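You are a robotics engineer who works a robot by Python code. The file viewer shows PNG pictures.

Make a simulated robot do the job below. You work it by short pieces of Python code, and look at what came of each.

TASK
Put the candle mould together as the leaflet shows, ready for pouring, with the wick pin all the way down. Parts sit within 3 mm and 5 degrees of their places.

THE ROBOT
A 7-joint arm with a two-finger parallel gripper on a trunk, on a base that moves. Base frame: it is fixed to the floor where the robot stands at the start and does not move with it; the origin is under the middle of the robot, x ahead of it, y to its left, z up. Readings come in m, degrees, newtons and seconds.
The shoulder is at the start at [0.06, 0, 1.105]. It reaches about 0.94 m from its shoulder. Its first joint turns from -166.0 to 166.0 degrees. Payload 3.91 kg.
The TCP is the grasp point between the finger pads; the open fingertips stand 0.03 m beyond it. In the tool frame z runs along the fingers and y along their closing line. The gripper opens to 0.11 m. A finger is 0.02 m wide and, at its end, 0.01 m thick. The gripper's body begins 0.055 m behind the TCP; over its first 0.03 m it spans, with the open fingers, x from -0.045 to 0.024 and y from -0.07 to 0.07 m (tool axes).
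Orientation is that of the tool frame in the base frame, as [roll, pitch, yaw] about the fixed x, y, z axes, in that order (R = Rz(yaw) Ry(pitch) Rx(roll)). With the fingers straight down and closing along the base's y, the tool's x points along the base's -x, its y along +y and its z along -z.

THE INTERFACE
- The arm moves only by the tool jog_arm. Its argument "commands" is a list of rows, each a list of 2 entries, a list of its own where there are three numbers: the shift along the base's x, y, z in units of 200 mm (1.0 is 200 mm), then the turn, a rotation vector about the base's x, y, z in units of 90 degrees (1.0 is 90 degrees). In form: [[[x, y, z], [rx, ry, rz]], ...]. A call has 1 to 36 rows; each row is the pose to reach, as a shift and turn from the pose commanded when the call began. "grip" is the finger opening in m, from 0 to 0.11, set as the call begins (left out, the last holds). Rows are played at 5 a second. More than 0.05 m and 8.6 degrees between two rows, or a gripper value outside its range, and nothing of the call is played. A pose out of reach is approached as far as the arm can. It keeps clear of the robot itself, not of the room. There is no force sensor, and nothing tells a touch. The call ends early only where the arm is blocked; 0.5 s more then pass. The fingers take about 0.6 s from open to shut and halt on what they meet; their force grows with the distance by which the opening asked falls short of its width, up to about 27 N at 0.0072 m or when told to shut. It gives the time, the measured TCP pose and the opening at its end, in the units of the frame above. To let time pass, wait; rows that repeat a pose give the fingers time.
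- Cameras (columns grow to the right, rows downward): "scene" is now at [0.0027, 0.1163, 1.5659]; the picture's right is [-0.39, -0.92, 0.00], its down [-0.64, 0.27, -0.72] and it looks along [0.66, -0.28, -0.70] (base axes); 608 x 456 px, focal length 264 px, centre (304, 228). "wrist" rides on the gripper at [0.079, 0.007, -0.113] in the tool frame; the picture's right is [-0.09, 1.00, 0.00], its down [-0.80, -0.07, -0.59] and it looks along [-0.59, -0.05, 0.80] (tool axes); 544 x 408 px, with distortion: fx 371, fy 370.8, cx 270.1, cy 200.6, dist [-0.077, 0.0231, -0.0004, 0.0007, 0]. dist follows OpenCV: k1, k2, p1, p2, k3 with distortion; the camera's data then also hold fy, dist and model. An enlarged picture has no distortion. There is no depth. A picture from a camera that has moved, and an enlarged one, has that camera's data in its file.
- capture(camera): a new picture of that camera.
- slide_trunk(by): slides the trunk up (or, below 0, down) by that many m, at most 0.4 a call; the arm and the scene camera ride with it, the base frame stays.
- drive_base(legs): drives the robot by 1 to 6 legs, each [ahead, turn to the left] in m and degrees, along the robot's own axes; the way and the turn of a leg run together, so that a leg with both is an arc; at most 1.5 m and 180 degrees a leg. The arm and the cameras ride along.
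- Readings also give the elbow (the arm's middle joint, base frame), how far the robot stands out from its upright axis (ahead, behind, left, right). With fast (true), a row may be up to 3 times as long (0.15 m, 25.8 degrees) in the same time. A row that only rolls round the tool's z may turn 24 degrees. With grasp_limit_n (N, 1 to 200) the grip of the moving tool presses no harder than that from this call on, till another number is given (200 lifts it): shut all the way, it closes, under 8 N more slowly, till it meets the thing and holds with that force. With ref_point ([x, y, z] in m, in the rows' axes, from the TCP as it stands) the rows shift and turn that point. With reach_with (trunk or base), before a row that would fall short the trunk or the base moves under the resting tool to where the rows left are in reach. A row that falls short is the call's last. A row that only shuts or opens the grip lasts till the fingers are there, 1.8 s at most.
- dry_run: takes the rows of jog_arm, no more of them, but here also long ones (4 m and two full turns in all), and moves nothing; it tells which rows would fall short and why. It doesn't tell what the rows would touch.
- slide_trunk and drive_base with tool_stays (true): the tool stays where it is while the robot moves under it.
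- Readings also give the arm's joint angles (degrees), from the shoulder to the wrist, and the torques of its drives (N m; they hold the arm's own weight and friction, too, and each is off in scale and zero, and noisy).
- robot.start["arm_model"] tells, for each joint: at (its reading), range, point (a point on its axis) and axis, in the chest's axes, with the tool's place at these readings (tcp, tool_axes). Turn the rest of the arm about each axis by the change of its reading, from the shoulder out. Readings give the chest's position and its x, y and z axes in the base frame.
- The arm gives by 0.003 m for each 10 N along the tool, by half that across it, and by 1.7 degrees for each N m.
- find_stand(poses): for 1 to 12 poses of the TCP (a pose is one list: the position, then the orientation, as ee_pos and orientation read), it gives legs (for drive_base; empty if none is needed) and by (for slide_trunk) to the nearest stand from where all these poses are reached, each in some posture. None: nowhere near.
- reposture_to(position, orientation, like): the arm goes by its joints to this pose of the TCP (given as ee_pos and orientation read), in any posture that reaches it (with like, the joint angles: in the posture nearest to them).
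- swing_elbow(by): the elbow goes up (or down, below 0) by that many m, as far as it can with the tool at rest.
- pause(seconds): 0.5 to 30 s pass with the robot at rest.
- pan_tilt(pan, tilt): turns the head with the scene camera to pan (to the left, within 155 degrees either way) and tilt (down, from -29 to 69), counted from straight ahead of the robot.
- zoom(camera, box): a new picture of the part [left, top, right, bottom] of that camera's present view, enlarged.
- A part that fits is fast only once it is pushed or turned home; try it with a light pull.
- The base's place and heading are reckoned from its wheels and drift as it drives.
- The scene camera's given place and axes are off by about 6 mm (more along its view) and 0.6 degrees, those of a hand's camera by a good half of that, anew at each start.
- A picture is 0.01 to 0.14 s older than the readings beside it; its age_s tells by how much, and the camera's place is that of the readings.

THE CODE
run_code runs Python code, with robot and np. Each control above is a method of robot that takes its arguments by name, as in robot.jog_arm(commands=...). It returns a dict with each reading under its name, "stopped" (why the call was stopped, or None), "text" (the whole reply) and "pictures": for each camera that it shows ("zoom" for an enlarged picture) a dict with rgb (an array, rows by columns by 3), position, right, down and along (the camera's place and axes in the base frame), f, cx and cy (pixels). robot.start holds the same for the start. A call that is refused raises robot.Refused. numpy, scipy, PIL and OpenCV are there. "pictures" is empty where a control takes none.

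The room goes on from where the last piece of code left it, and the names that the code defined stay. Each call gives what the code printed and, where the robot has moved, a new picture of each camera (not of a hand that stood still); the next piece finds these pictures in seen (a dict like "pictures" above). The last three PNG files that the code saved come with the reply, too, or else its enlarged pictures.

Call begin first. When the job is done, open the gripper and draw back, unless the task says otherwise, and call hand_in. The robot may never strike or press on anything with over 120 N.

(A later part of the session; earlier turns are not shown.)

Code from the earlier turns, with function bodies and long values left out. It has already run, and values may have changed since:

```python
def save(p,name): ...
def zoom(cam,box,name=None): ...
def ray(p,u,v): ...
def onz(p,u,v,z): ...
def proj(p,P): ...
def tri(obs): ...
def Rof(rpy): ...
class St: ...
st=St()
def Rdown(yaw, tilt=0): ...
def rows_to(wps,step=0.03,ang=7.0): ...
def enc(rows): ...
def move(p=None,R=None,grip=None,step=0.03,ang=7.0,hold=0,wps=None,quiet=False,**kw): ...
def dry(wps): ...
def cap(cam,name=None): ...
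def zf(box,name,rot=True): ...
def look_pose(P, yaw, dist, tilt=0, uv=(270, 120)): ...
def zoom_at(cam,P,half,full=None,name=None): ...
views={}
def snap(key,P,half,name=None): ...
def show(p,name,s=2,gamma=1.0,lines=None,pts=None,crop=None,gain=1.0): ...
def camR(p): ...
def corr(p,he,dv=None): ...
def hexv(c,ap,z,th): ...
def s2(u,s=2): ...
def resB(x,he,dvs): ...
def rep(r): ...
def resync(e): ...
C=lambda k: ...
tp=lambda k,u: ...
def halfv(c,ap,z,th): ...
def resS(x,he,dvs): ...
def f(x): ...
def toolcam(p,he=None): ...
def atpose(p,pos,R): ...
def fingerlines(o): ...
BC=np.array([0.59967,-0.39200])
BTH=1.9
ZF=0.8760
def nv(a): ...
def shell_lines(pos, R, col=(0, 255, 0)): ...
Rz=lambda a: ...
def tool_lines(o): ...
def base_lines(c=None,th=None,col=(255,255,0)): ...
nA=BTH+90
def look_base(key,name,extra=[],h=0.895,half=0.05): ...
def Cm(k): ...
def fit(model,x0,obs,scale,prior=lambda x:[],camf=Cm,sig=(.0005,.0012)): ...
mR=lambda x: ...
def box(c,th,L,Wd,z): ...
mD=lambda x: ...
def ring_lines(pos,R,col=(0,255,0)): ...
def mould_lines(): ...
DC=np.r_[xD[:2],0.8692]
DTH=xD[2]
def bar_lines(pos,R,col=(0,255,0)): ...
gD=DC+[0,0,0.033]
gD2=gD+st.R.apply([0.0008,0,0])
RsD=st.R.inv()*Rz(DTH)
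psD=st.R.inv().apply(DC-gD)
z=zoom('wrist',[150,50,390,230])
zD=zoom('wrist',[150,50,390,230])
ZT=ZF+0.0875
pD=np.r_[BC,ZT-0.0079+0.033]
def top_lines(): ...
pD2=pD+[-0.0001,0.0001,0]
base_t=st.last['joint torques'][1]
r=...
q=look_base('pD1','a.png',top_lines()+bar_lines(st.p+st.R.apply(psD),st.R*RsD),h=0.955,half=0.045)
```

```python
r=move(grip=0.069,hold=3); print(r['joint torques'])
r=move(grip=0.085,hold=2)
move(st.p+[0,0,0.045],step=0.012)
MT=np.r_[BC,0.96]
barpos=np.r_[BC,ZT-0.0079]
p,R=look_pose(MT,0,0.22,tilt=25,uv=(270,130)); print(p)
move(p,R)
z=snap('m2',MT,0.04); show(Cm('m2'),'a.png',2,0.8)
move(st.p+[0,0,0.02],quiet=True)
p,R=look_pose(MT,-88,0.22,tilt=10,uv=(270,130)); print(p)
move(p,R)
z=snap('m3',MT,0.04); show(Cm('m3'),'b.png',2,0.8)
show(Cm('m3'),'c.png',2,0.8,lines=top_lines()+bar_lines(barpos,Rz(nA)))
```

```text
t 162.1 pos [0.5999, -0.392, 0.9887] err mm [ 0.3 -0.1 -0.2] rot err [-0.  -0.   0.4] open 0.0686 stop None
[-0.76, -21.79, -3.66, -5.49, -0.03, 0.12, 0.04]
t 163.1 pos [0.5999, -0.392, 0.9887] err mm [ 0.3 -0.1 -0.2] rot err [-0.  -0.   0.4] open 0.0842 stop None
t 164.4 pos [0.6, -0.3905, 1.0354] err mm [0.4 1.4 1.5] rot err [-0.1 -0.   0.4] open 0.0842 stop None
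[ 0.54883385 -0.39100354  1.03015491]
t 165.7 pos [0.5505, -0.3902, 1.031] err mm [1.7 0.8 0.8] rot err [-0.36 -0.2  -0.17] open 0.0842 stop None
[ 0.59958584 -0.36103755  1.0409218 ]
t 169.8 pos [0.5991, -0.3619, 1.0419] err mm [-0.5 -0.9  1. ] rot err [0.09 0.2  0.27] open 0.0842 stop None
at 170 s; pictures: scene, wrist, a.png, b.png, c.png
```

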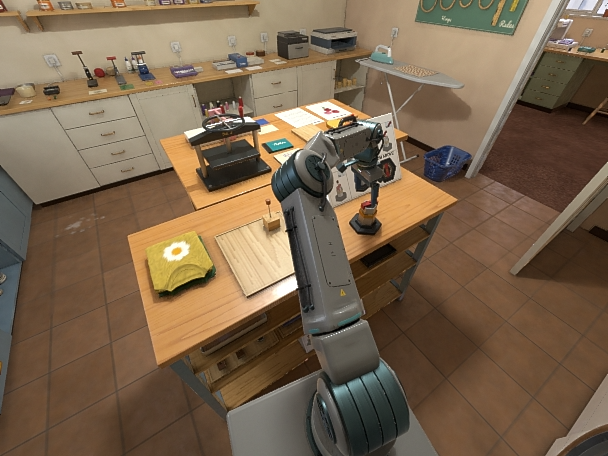

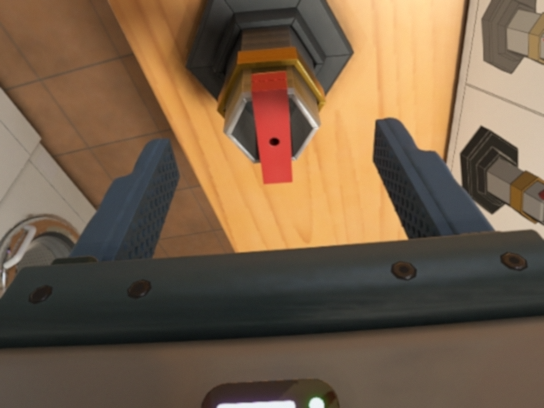

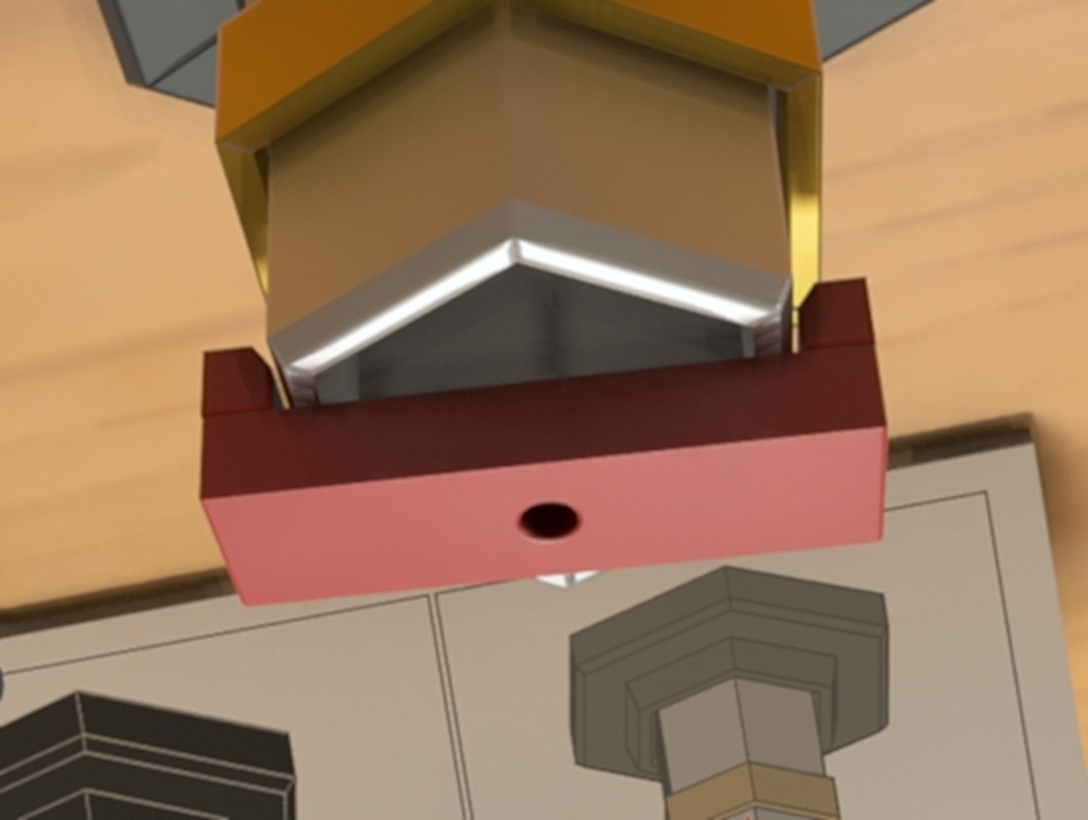

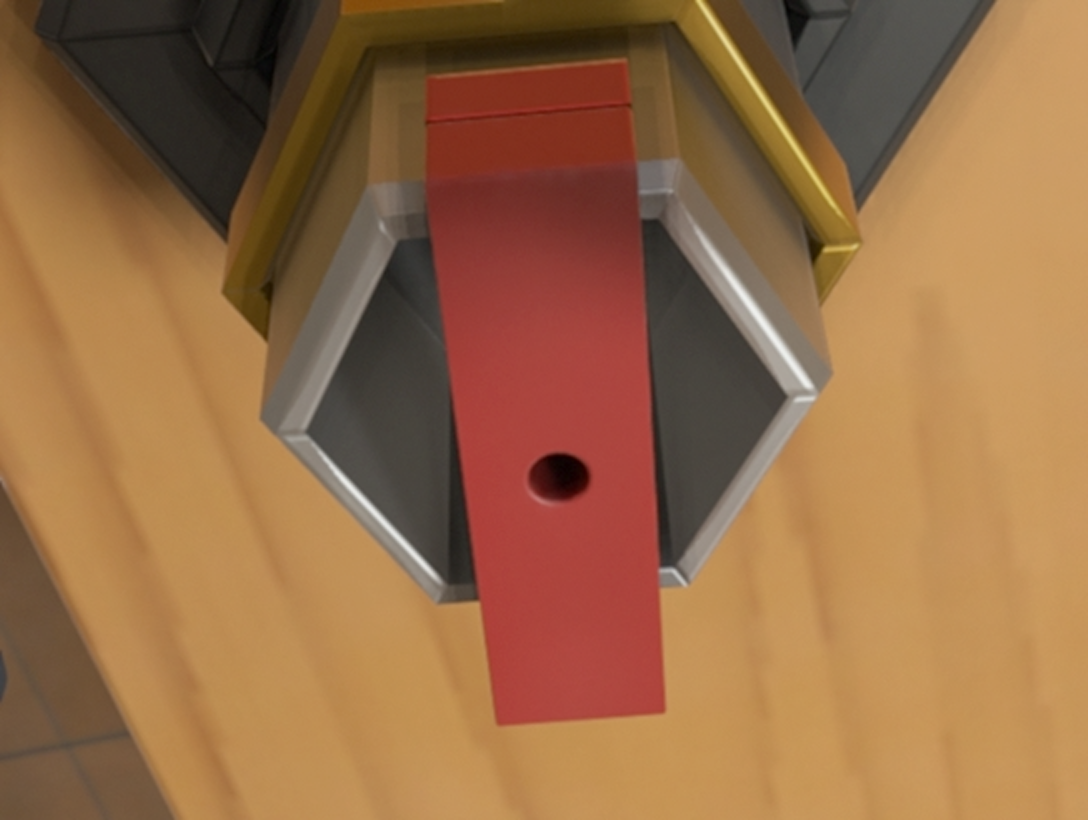

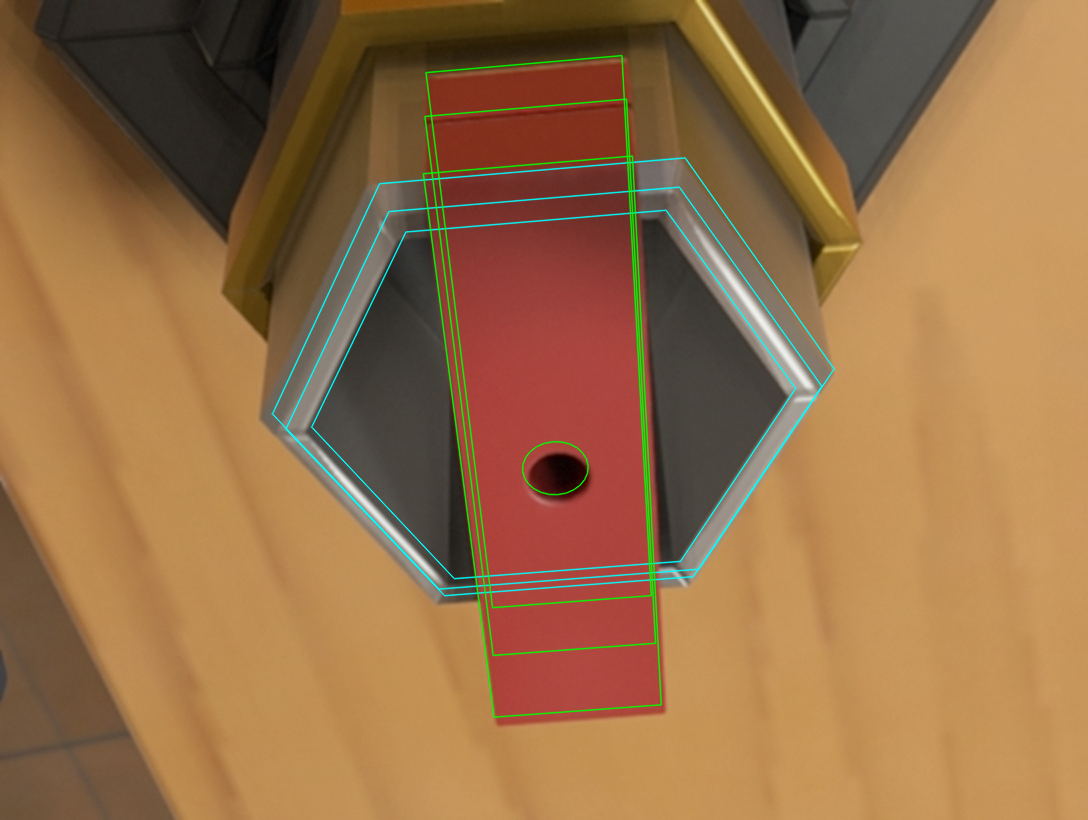

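```python
HB,e=tri([(Cm('m2'),*s2((549.5,521.5))),(Cm('m3'),*s2((558,478.5)))]); print(HB,e)
def plane(q,a,b):
    o,d1=ray(q,*s2(a)); _,d2=ray(q,*s2(b)); n=np.cross(d1,d2); n/=np.linalg.norm(n); return n,n@o
def axis_at(pl,z):
    A=np.array([p[0] for p in pl]); b=np.array([p[1] for p in pl])
    return np.r_[np.linalg.lstsq(A[:,:2],b-A[:,2]*z,rcond=None)[0],z]
pl=[plane(Cm('n0'),(549,366),(580.5,680)),plane(Cm('n1'),(577.5,306),(613.5,670))]
for zz in (0.87,0.9138,0.975,0.995): print(axis_at(pl,zz).round(4))
ax=axis_at(pl,1.0)-axis_at(pl,0.9); ax/=np.linalg.norm(ax); print(ax)
def circ(c,r,n=np.array([0,0,1.])):
    a=np.linspace(0,2*np.pi,33); u=np.cross(n,[1,0,0.]); u/=np.linalg.norm(u); v=np.cross(n,u)
    return c+r*(np.outer(np.cos(a),u)+np.outer(np.sin(a),v))
def pin_lines(top,ax,L=0.125,r=0.0088,k=0.02):
    return [circ(top,r-0.002,ax),circ(top-ax*0.002,r,ax),circ(top-ax*(k-.002),r,ax),circ(top-ax*k,r-.002,ax),(np.array([top-ax*k,top-ax*L]),(255,0,0))]
for k,n in (('n0','a.png'),('n1','b.png')): show(Cm(k),n,2,lines=pin_lines(axis_at(pl,0.9948),ax))
```

```text
[ 0.60000756 -0.39179087  0.97546623] [array([ 0.8, -0.9]), array([0.5, 1.1])]
[ 0.7302 -0.0504  0.87  ]
[ 0.7307 -0.0492  0.9138]
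[ 0.7313 -0.0474  0.975 ]
[ 0.7315 -0.0469  0.995 ]
[0.00970181 0.02813423 0.99955707]
at 170 s; pictures: a.png, b.png
```

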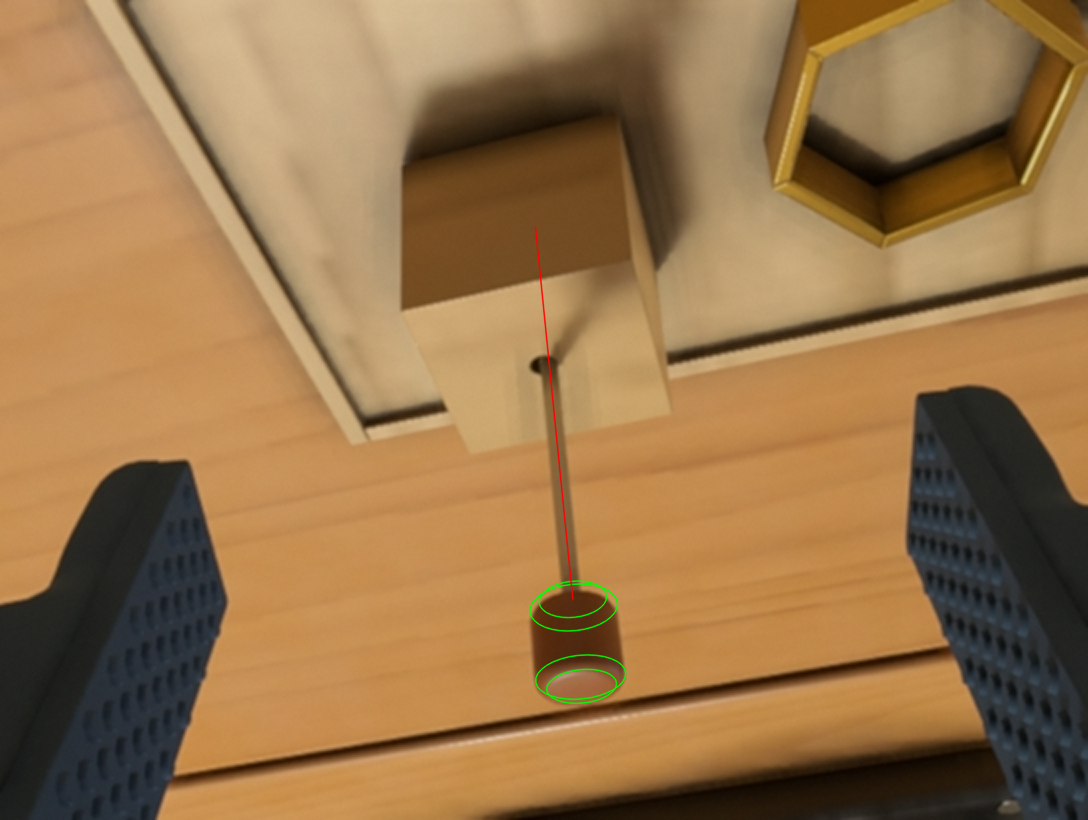

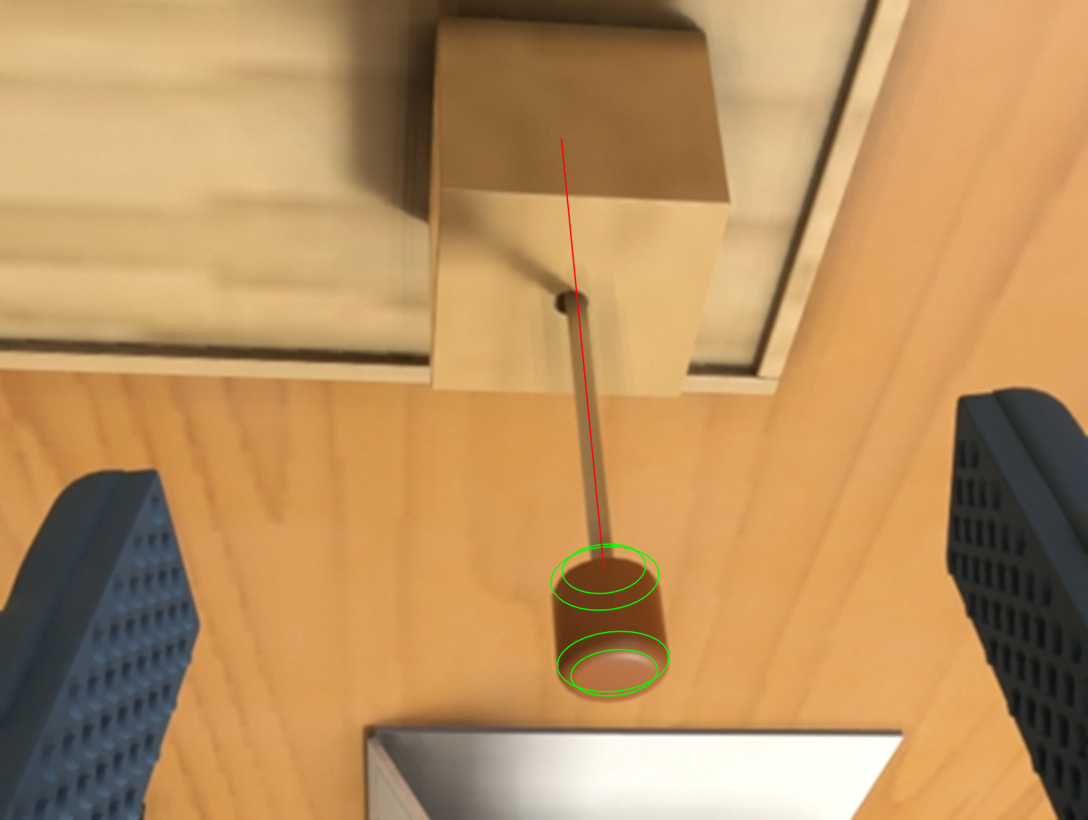

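```python
ptop=axis_at(pl,0.9955); yP=-19
gP=axis_at(pl,0.986); gP[2]=1.0102
dry([(gP+[0,0,0.07],Rdown(yP)),(np.r_[BC,1.135],Rdown(0))])
move(wps=[(np.array([0.60,-0.30,1.08]),Rdown(-70,5)),(np.array([0.66,-0.12,1.09]),Rdown(-30)),(gP+[0,0,0.06],Rdown(yP))],grip=0.04)
r=move(gP+[0,0,0.025],step=0.012,hold=1); print(r['joint angles'])
z=snap('gP',axis_at(pl,0.965),0.04)
show(atpose(z,st.p,st.R),'a.png',2,lines=pin_lines(ptop,ax,k=0.0183,r=.0087))
```

```text
every row is in reach
t 173.5 pos [0.7324, -0.0461, 1.0726] err mm [1.  1.  2.4] rot err [0.06 0.19 0.1 ] open 0.0399 stop None
t 174.4 pos [0.7317, -0.046, 1.0348] err mm [ 0.3  1.1 -0.4] rot err [ 0.16  0.16 -0.  ] open 0.0399 stop None
[-14.8, 60.0, -46.9, 53.4, 40.1, 80.0, -2.8]
at 175 s; pictures: scene, wrist, a.png
```

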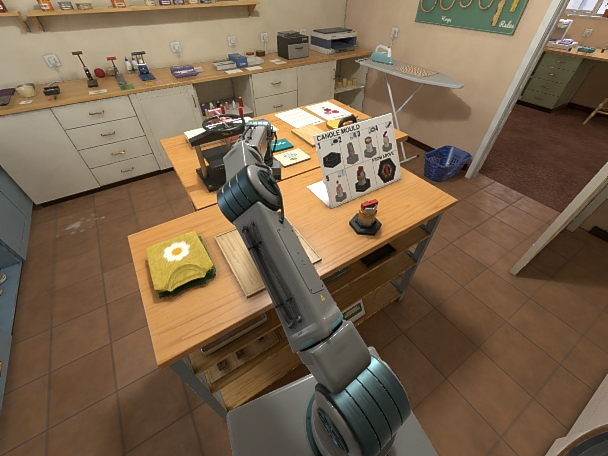

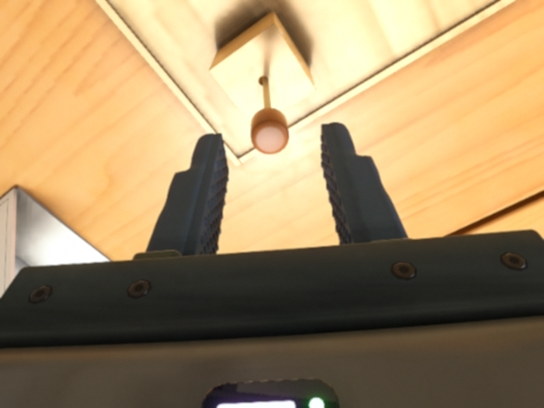

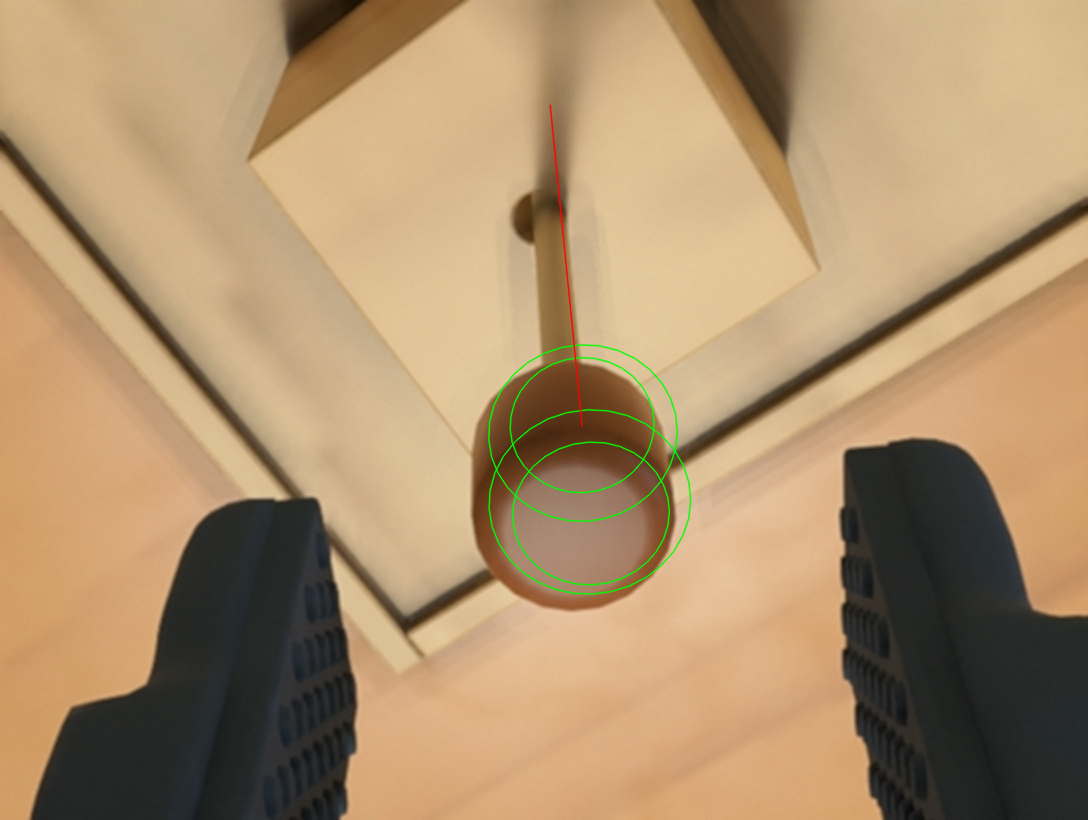

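```python
qg=atpose(views['gP']['z'],st.p,st.R)
T1,e=tri([(Cm('n0'),*s2((581,684))),(Cm('n1'),*s2((613,675))),(Cm('gP'),*s2((574,528)))]); print(T1,e)
H1,e=tri([(Cm('n0'),*s2((544,365))),(Cm('n1'),*s2((572,303))),(Cm('gP'),*s2((539,217)))]); print(H1,e)
Tt=st.R.inv().apply(onz(qg,*s2((574,528)),T1[2])-st.p); Ht=st.R.inv().apply(onz(qg,*s2((539,217)),H1[2])-st.p); print(Tt,Ht)
gP2=st.p+st.R.apply([Tt[0],Ht[1]+0.0005,0]); gP2[2]=T1[2]-0.0183+0.0025+0.03; print(gP2)
move(gP2+[0,0,0.024],quiet=True)
r=move(gP2,step=0.008,hold=1)
move(grip=0.027,hold=2)
z=zoom('wrist',[190,60,350,180]); show(toolcam(z),'a.png',2)
move(grip=0.021,hold=2,quiet=True)
move(grip=0.005,hold=4)
z=zoom('wrist',[190,60,350,180]); show(toolcam(z),'b.png',2,lines=pin_lines(np.array([0,0,0.0142]),np.array([0,0,-1.]),k=.0183,r=.0087))
```

```text
[ 0.73167376 -0.04741655  0.99465967] [array([-1.3,  1.2]), array([ 0.5, -0.5]), array([ 1.4, -3. ])]
[ 0.73025072 -0.05059932  0.91359161] [array([-0.7,  0.5]), array([ 0.1, -0.2]), array([ 0.8, -1.1])]
[-0.00154559 -0.00126729  0.04054033] [-0.00113357 -0.00475867  0.12160839]
[ 0.7314446  -0.05166109  1.00885967]
t 176.6 pos [0.7302, -0.0505, 1.0087] err mm [-1.2  1.2 -0.2] rot err [ 0.16  0.16 -0.  ] open 0.0399 stop None
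t 177.5 pos [0.7303, -0.0505, 1.0087] err mm [-1.1  1.2 -0.2] rot err [ 0.16  0.16 -0.  ] open 0.0268 stop None
t 179.9 pos [0.7304, -0.0504, 1.0087] err mm [-1.   1.3 -0.2] rot err [ 0.16  0.16 -0.  ] open 0.0165 stop None
at 180 s; pictures: scene, wrist, a.png, b.png
```

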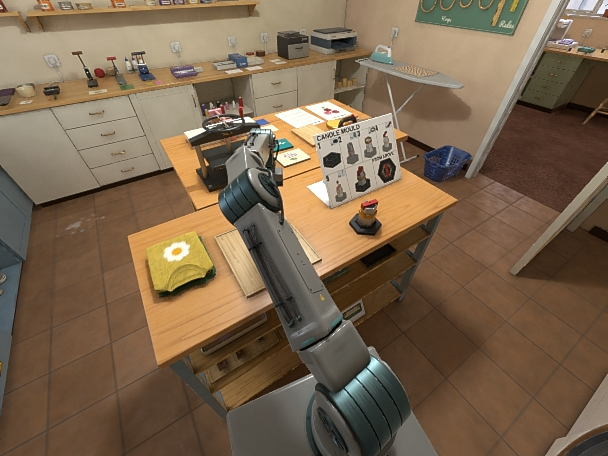

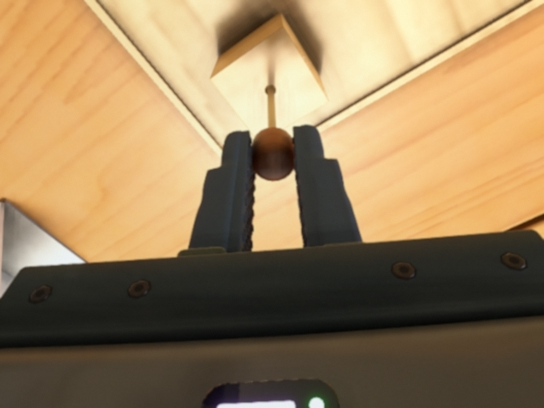

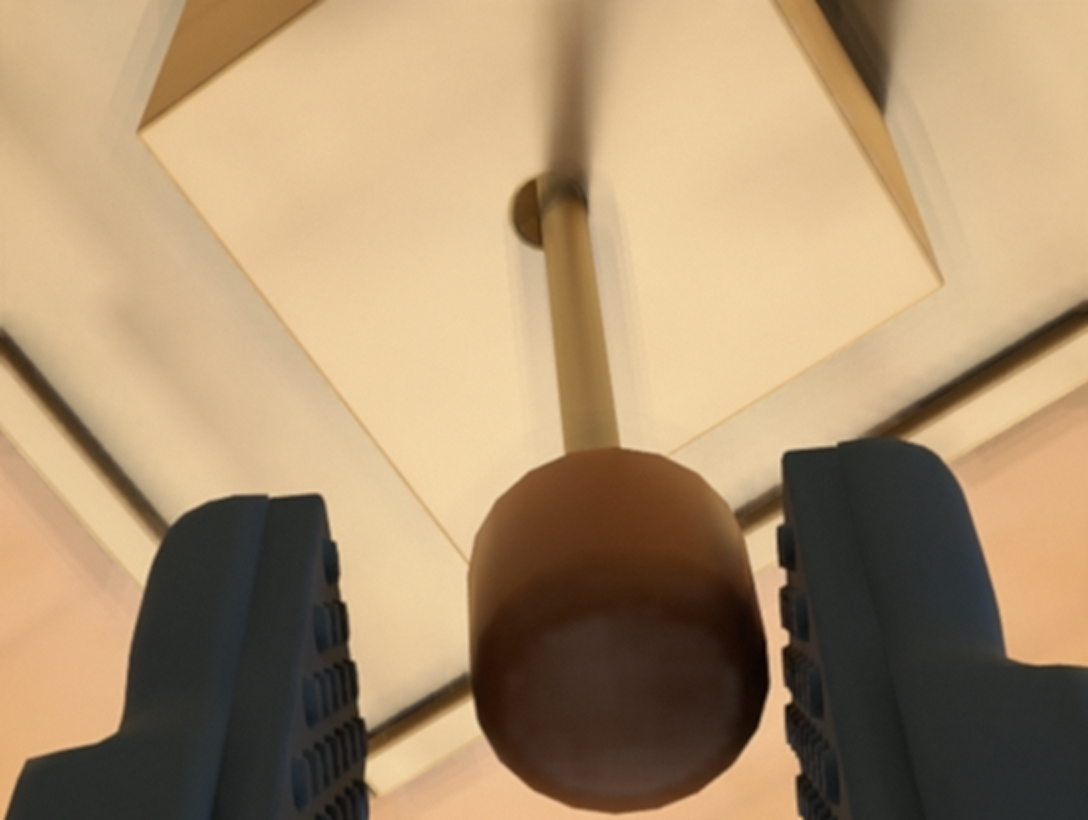

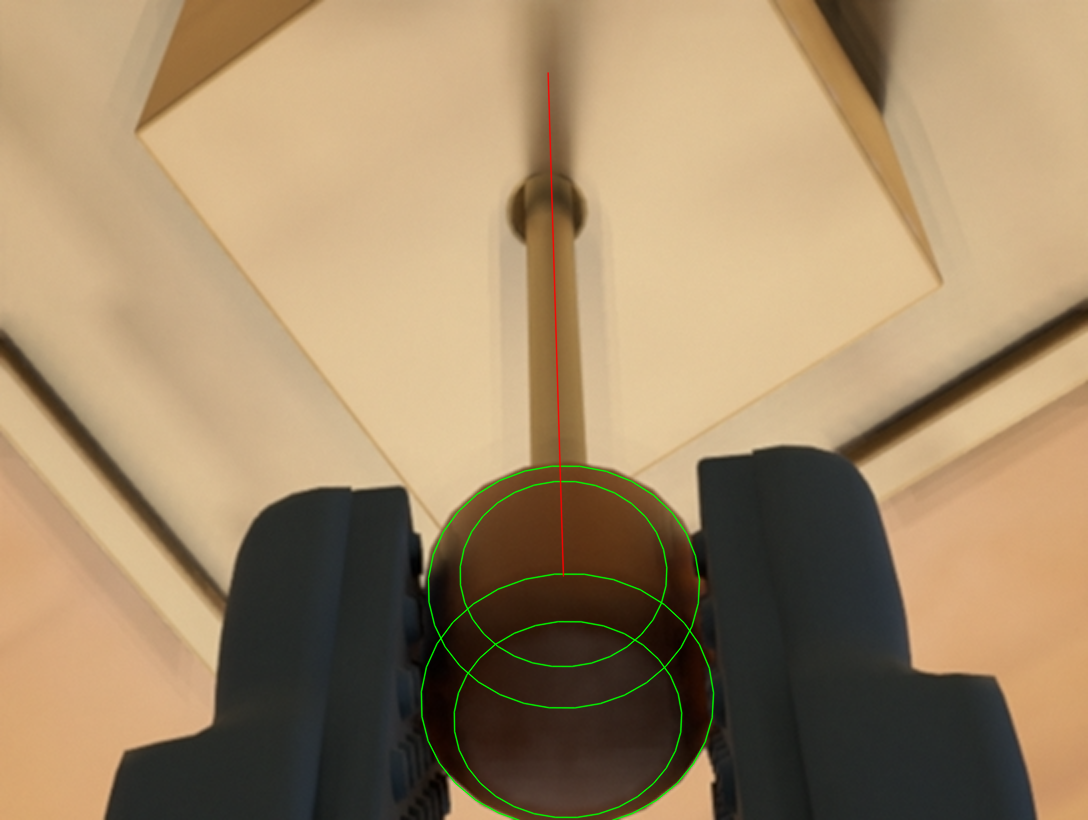

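```python
move(gP2+[0,0,0.02],step=0.005,quiet=True)
move(gP2+[0,0,0.055],step=0.007)
z=zoom('wrist',[210,40,330,130]); zP=z; show(toolcam(z),'a.png',2,lines=[np.array([[0,0,0.03],[0,0,0.139]])],pts=[np.array([0,0,zz]) for zz in (0.13,0.135,0.14,0.145)])
move(gP2+[0,0,0.11],step=0.015)
```

```text
t 182.8 pos [0.7305, -0.0521, 1.0635] err mm [-0.9 -0.4 -0.4] rot err [ 0.16  0.16 -0.  ] open 0.0165 stop None
t 184.1 pos [0.731, -0.0527, 1.1195] err mm [-0.4 -1.   0.6] rot err [ 0.13  0.06 -0.  ] open 0.0165 stop None
at 184 s; pictures: scene, wrist, a.png
```

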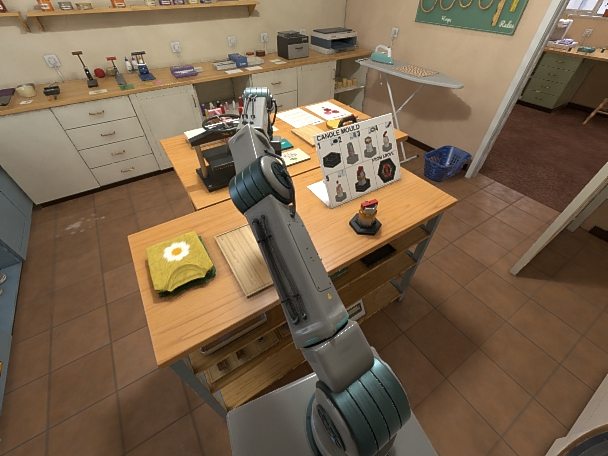

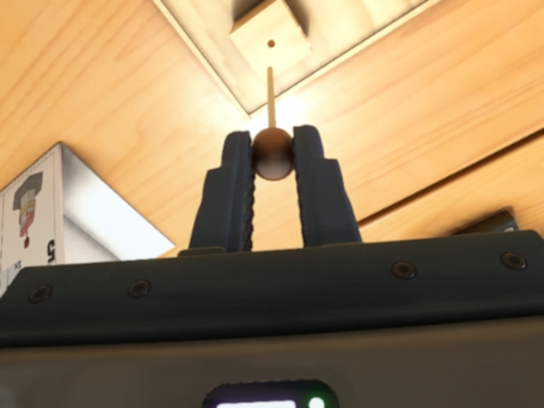

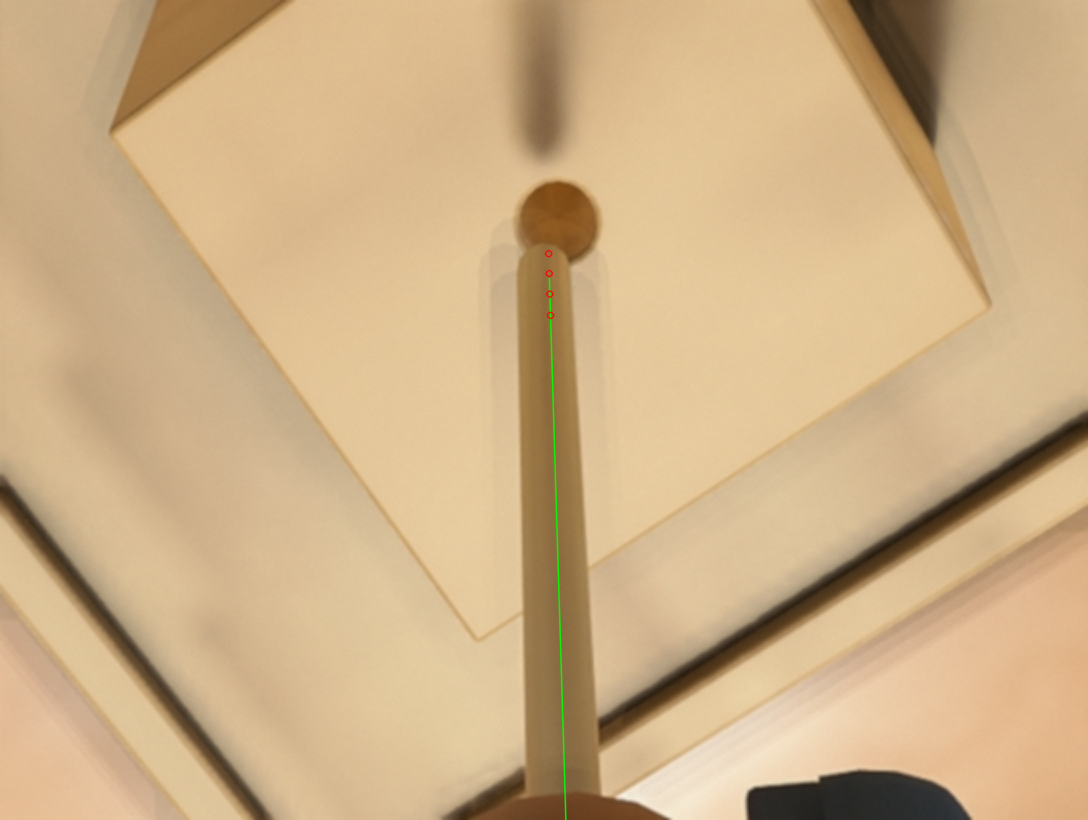

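```python
tip=np.array([0.0008,-0.0004,0.139])
HB2=np.array([0.6000,-0.3920,0.9740])
RP_=Rdown(-88.1)
pP=HB2-RP_.apply(tip); print(pP)
move(wps=[(np.array([0.65,-0.12,1.135]),Rdown(-40)),(np.array([0.60,-0.30,1.14]),Rdown(-80)),(pP+[0,0,0.022],RP_)],step=0.025)
r=move(pP+[0,0,0.008],step=0.005,hold=1); print(r['joint angles'],r['joint torques'])
def pinlook(key):
    z=zoom('wrist',[220,25,320,100]); q=atpose(z,st.p,st.R); views[key]=dict(z=z,cp=st.p.copy(),cR=st.R,p=np.array(st.last['ee_pos']),R=Rof(st.last['orientation']))
    show(q,'a.png',2,0.8,lines=bar_lines(np.r_[HB2[:2],HB2[2]-0.0176],Rz(nA))[::3],pts=[st.p+st.R.apply(tip)])
    show(q,'b.png',2,0.8)
    zs=zoom_at('scene',HB2+[0,0,0.03],0.075); views[key]['s']=zs
    show(zs,'c.png',2,0.9,pts=[st.p+st.R.apply(tip),HB2])
pinlook('pP0')
```

```text
[ 0.6004263 -0.3927863  1.113    ]
t 187.9 pos [0.6012, -0.3935, 1.1352] err mm [ 0.8 -0.7  0.2] rot err [-0.29 -0.21  0.2 ] open 0.0165 stop None
t 188.9 pos [0.6005, -0.3923, 1.1211] err mm [0.1 0.5 0.1] rot err [-0.1 -0.1  0.1] open 0.0165 stop None
[16.9, 58.7, -57.5, 45.0, 46.1, 92.3, 34.5] [-1.06, -21.47, -3.82, -4.58, -0.02, 0.0, -0.01]
at 189 s; pictures: scene, wrist, a.png, b.png, c.png
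```

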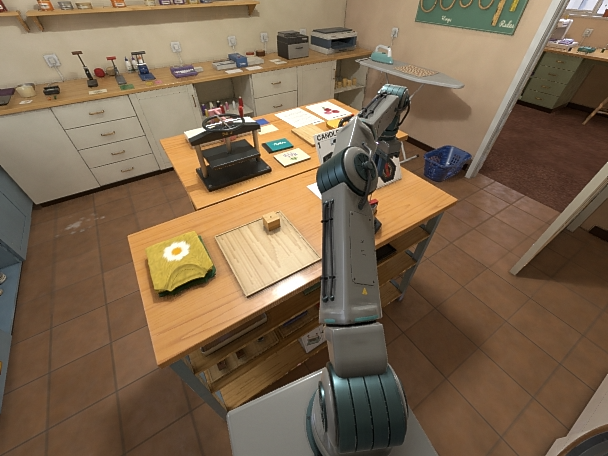

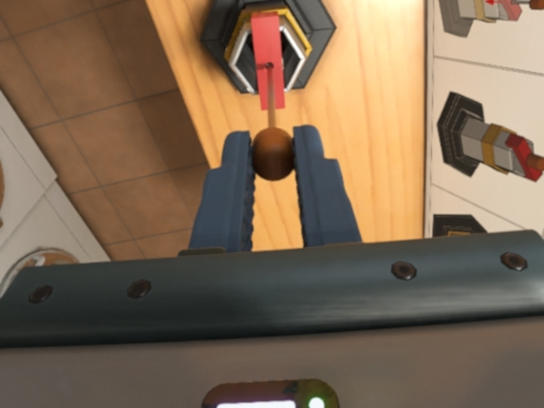

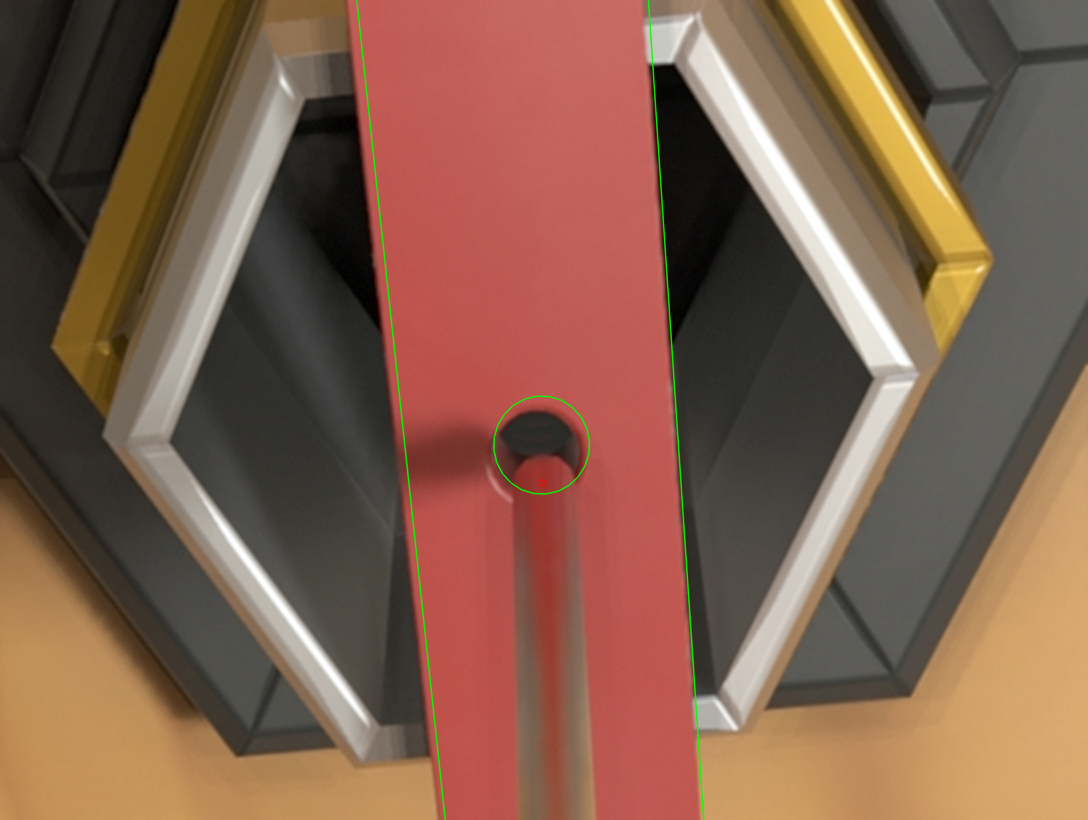

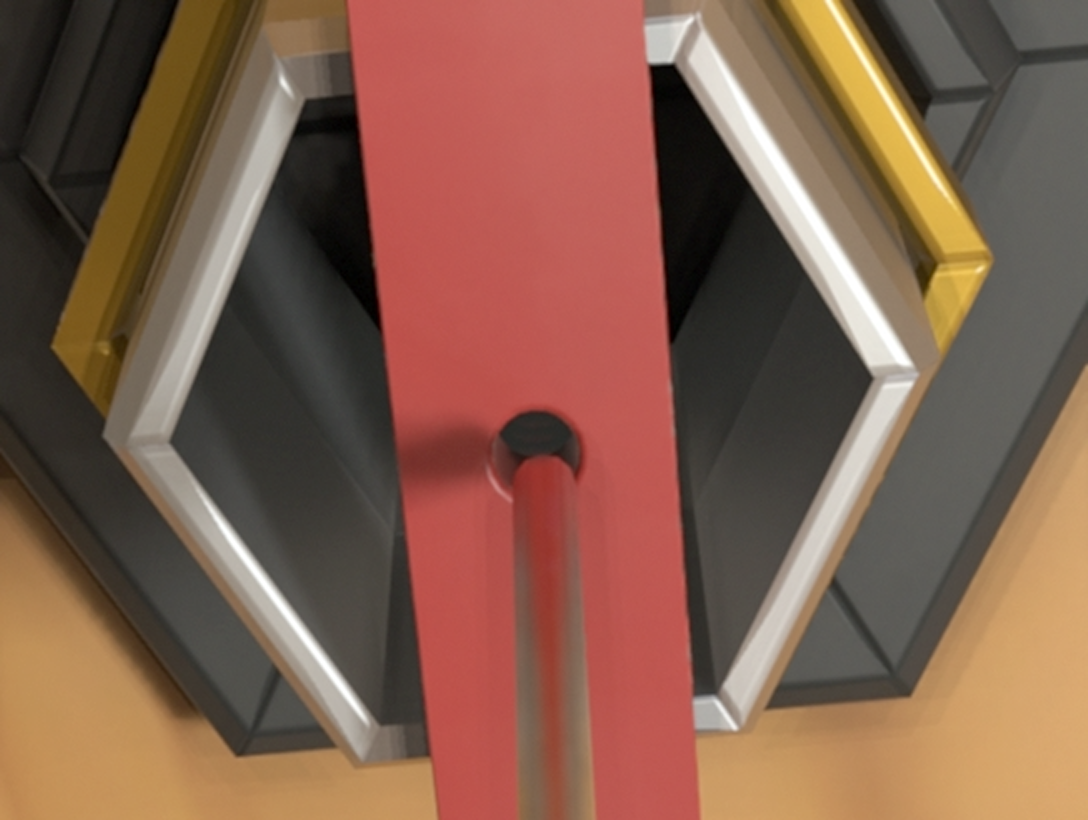

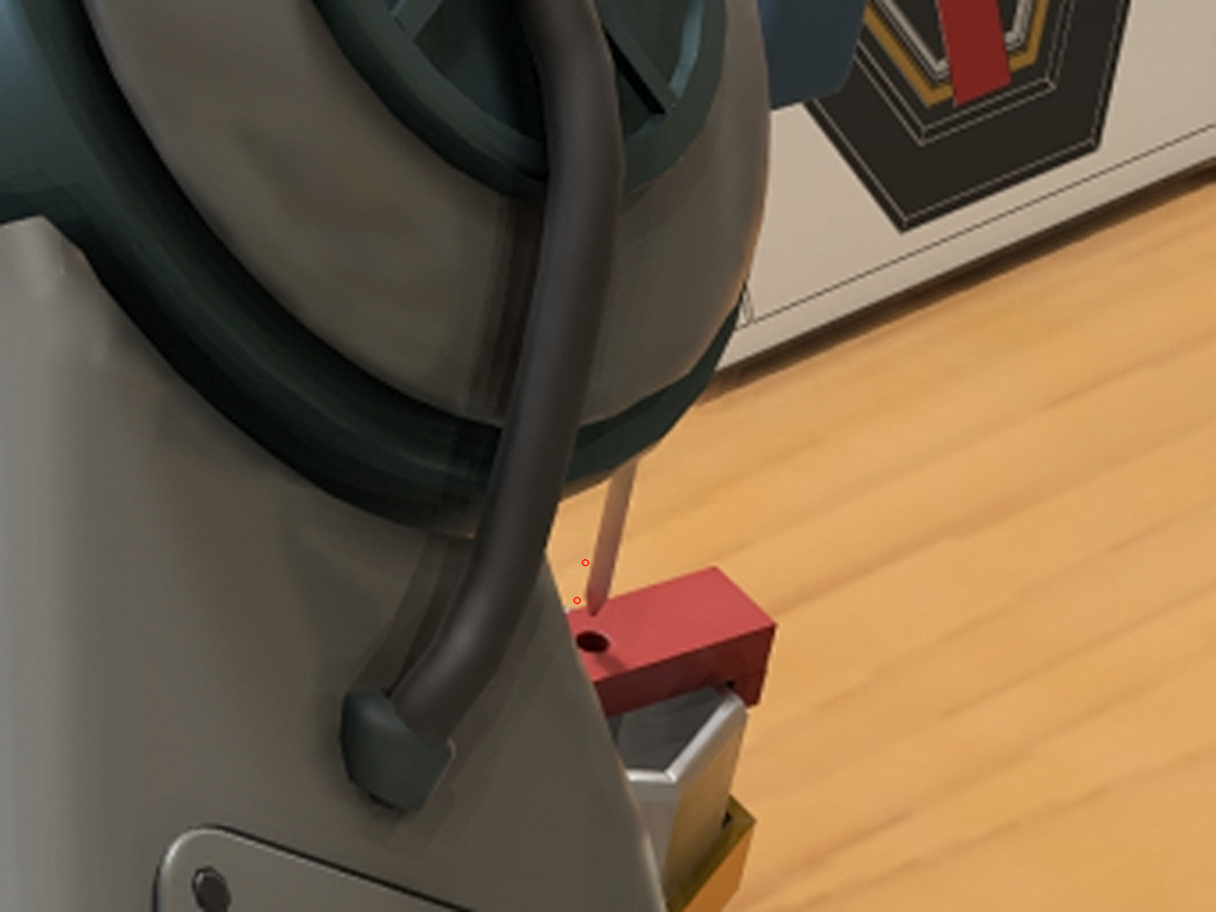

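```python
pP2=pP+[-0.0004,-0.0005,0]
base_t=st.last['joint torques'][1]
for dz in (0.004,0.0,-0.004,-0.010,-0.02):
    r=move(pP2+[0,0,dz],step=0.002); print(dz,r['joint torques'])
    if r['joint torques'][1]>base_t+2.5: break
pinlook('pP1')
```

```text
t 189.8 pos [0.6, -0.3928, 1.1164] err mm [-0.   0.5 -0.6] rot err [-0.2  -0.11  0.1 ] open 0.0165 stop None
0.004 [-0.73, -21.01, -3.7, -4.56, 0.02, 0.01, -0.02]
t 190.5 pos [0.6008, -0.3933, 1.1133] err mm [ 0.8 -0.   0.3] rot err [-0.1 -0.   0.1] open 0.0165 stop None
0.0 [-1.04, -21.34, -3.88, -4.74, 0.01, 0.05, 0.04]
t 191.2 pos [0.6006, -0.3936, 1.1099] err mm [ 0.6 -0.3  0.9] rot err [-0.1 -0.   0.1] open 0.0165 stop None
-0.004 [-1.11, -21.35, -3.77, -4.58, -0.01, 0.0, 0.03]
t 192.1 pos [0.5992, -0.3938, 1.102] err mm [-0.8 -0.5 -1. ] rot err [-0.1 -0.   0.1] open 0.0165 stop None
-0.01 [-1.18, -21.93, -3.99, -4.73, -0.01, 0.05, 0.01]
t 193.5 pos [0.6009, -0.3945, 1.0933] err mm [ 0.9 -1.2  0.3] rot err [-0.1 -0.1  0.1] open 0.0165 stop None
-0.02 [-1.08, -21.58, -4.1, -4.65, 0.0, 0.1, 0.02]
at 193 s; pictures: scene, wrist, a.png, b.png, c.png
```

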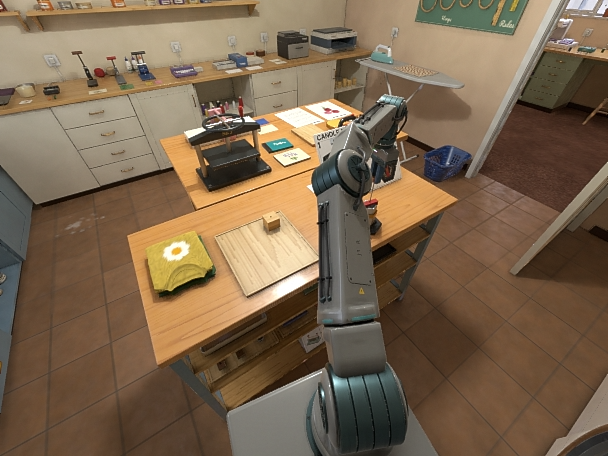

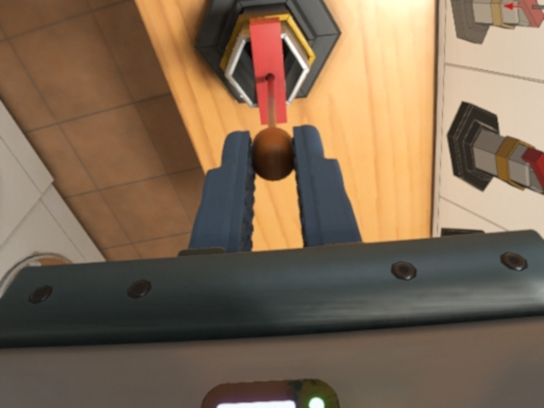

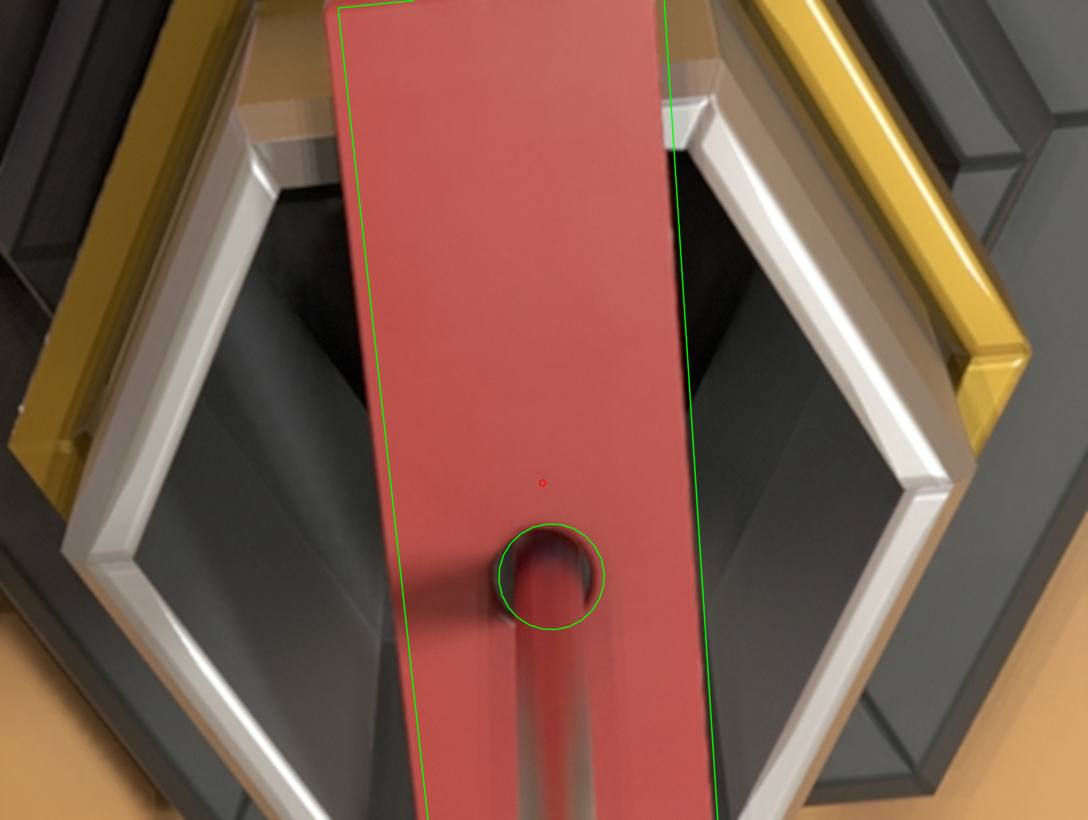

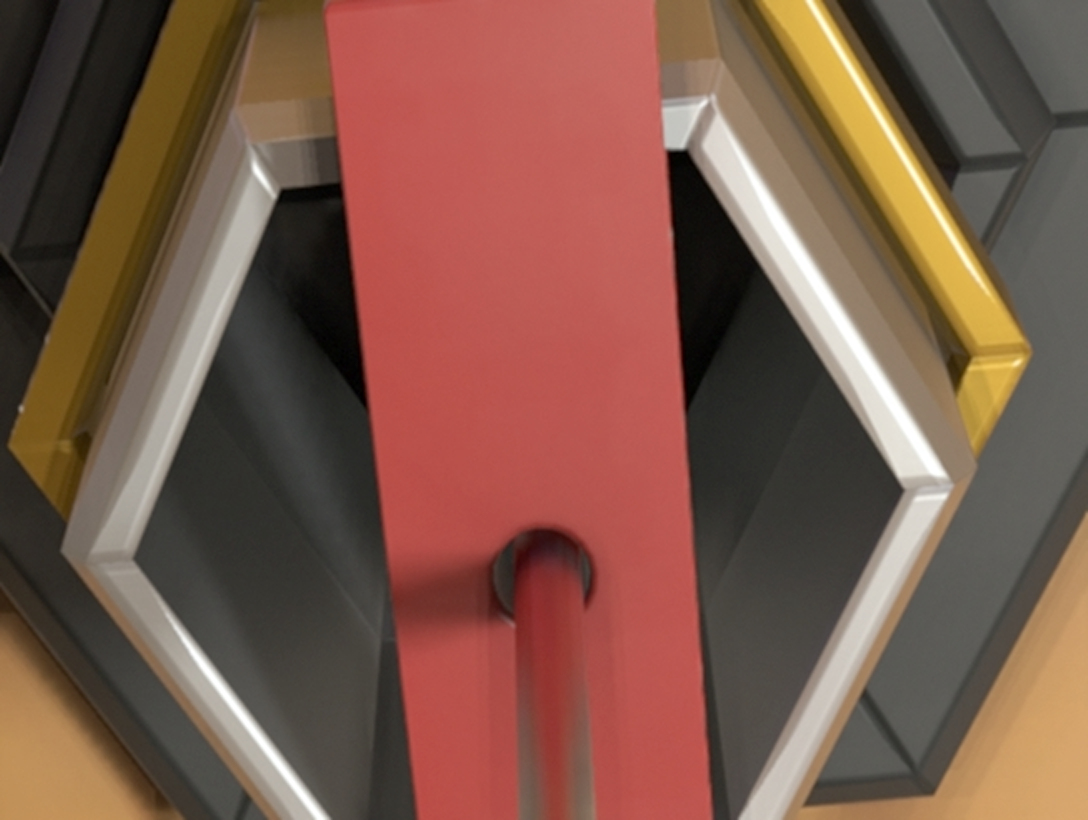

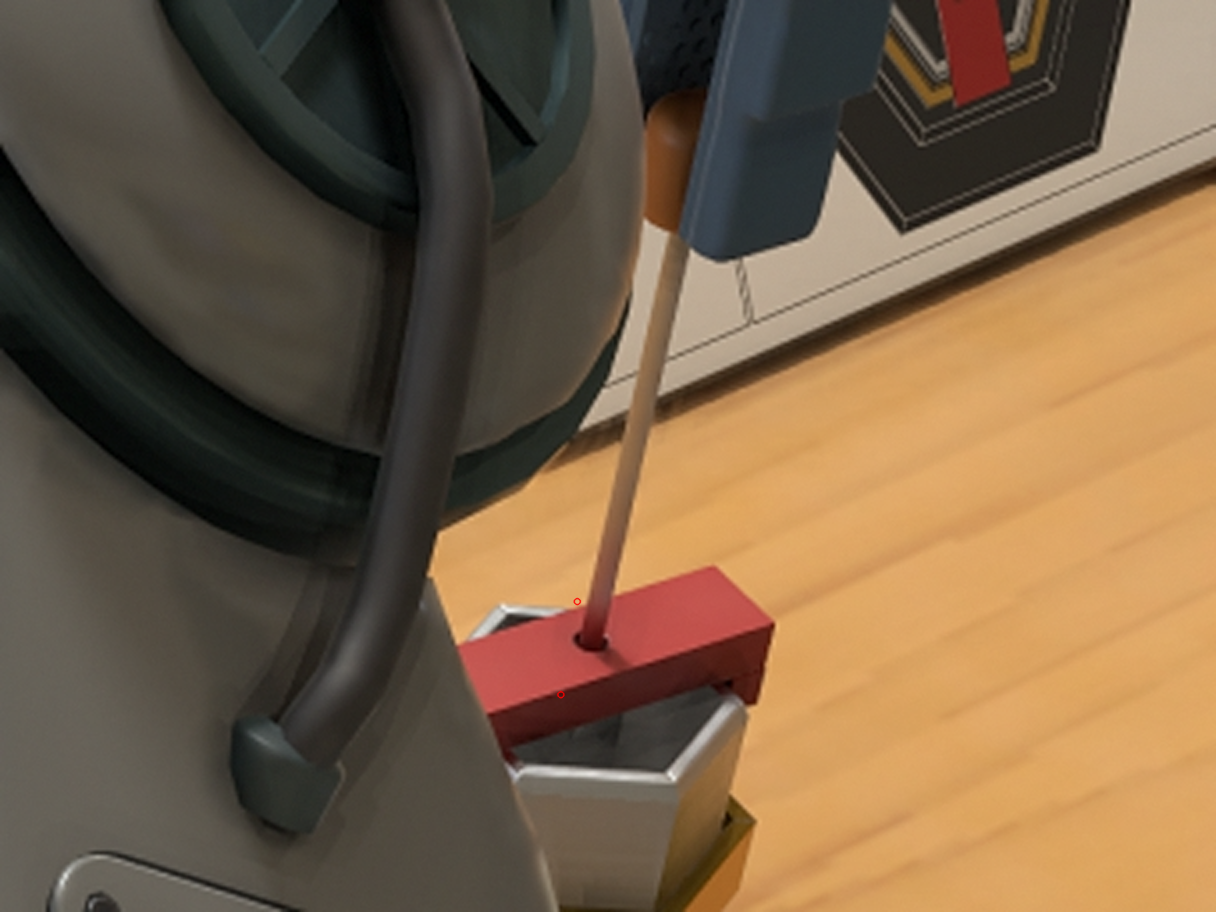

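```python
for dz,c in ((-0.035,[-0.0003,0.0004]),(-0.06,[-0.0003,0.0006]),(-0.09,[-0.0003,0.0008])):
    r=move(pP2+np.r_[c,dz],step=0.004); print(dz,r['joint torques'])
    if r['joint torques'][1]>base_t+2.5: break
def pinlook2(key):
    z=zoom('wrist',[190,60,350,180]); q=atpose(z,st.p,st.R)
    show(q,'a.png',2,0.8,lines=bar_lines(np.r_[HB2[:2],HB2[2]-0.0176],Rz(nA))[::3])
    zs=zoom_at('scene',HB2+[0,0,0.0],0.075)
    show(zs,'c.png',2,0.9)
pinlook2('pP2')
```

```text
t 194.7 pos [0.6012, -0.3925, 1.0777] err mm [ 1.5  0.4 -0.3] rot err [-0.2  -0.01  0.1 ] open 0.0165 stop None
-0.035 [-0.52, -21.27, -4.04, -4.62, 0.08, -0.01, -0.01]
t 196.4 pos [0.5998, -0.3929, 1.052] err mm [ 0.1 -0.2 -1. ] rot err [-0.1 -0.   0.1] open 0.0165 stop None
-0.06 [-0.53, -21.68, -4.42, -4.97, 0.06, 0.18, 0.06]
t 198.4 pos [0.601, -0.392, 1.0223] err mm [ 1.3  0.5 -0.7] rot err [-0.2  -0.11  0.1 ] open 0.0165 stop None
-0.09 [-0.5, -21.19, -4.34, -4.79, -0.02, 0.25, 0.09]
at 198 s; pictures: scene, wrist, a.png, c.png
```

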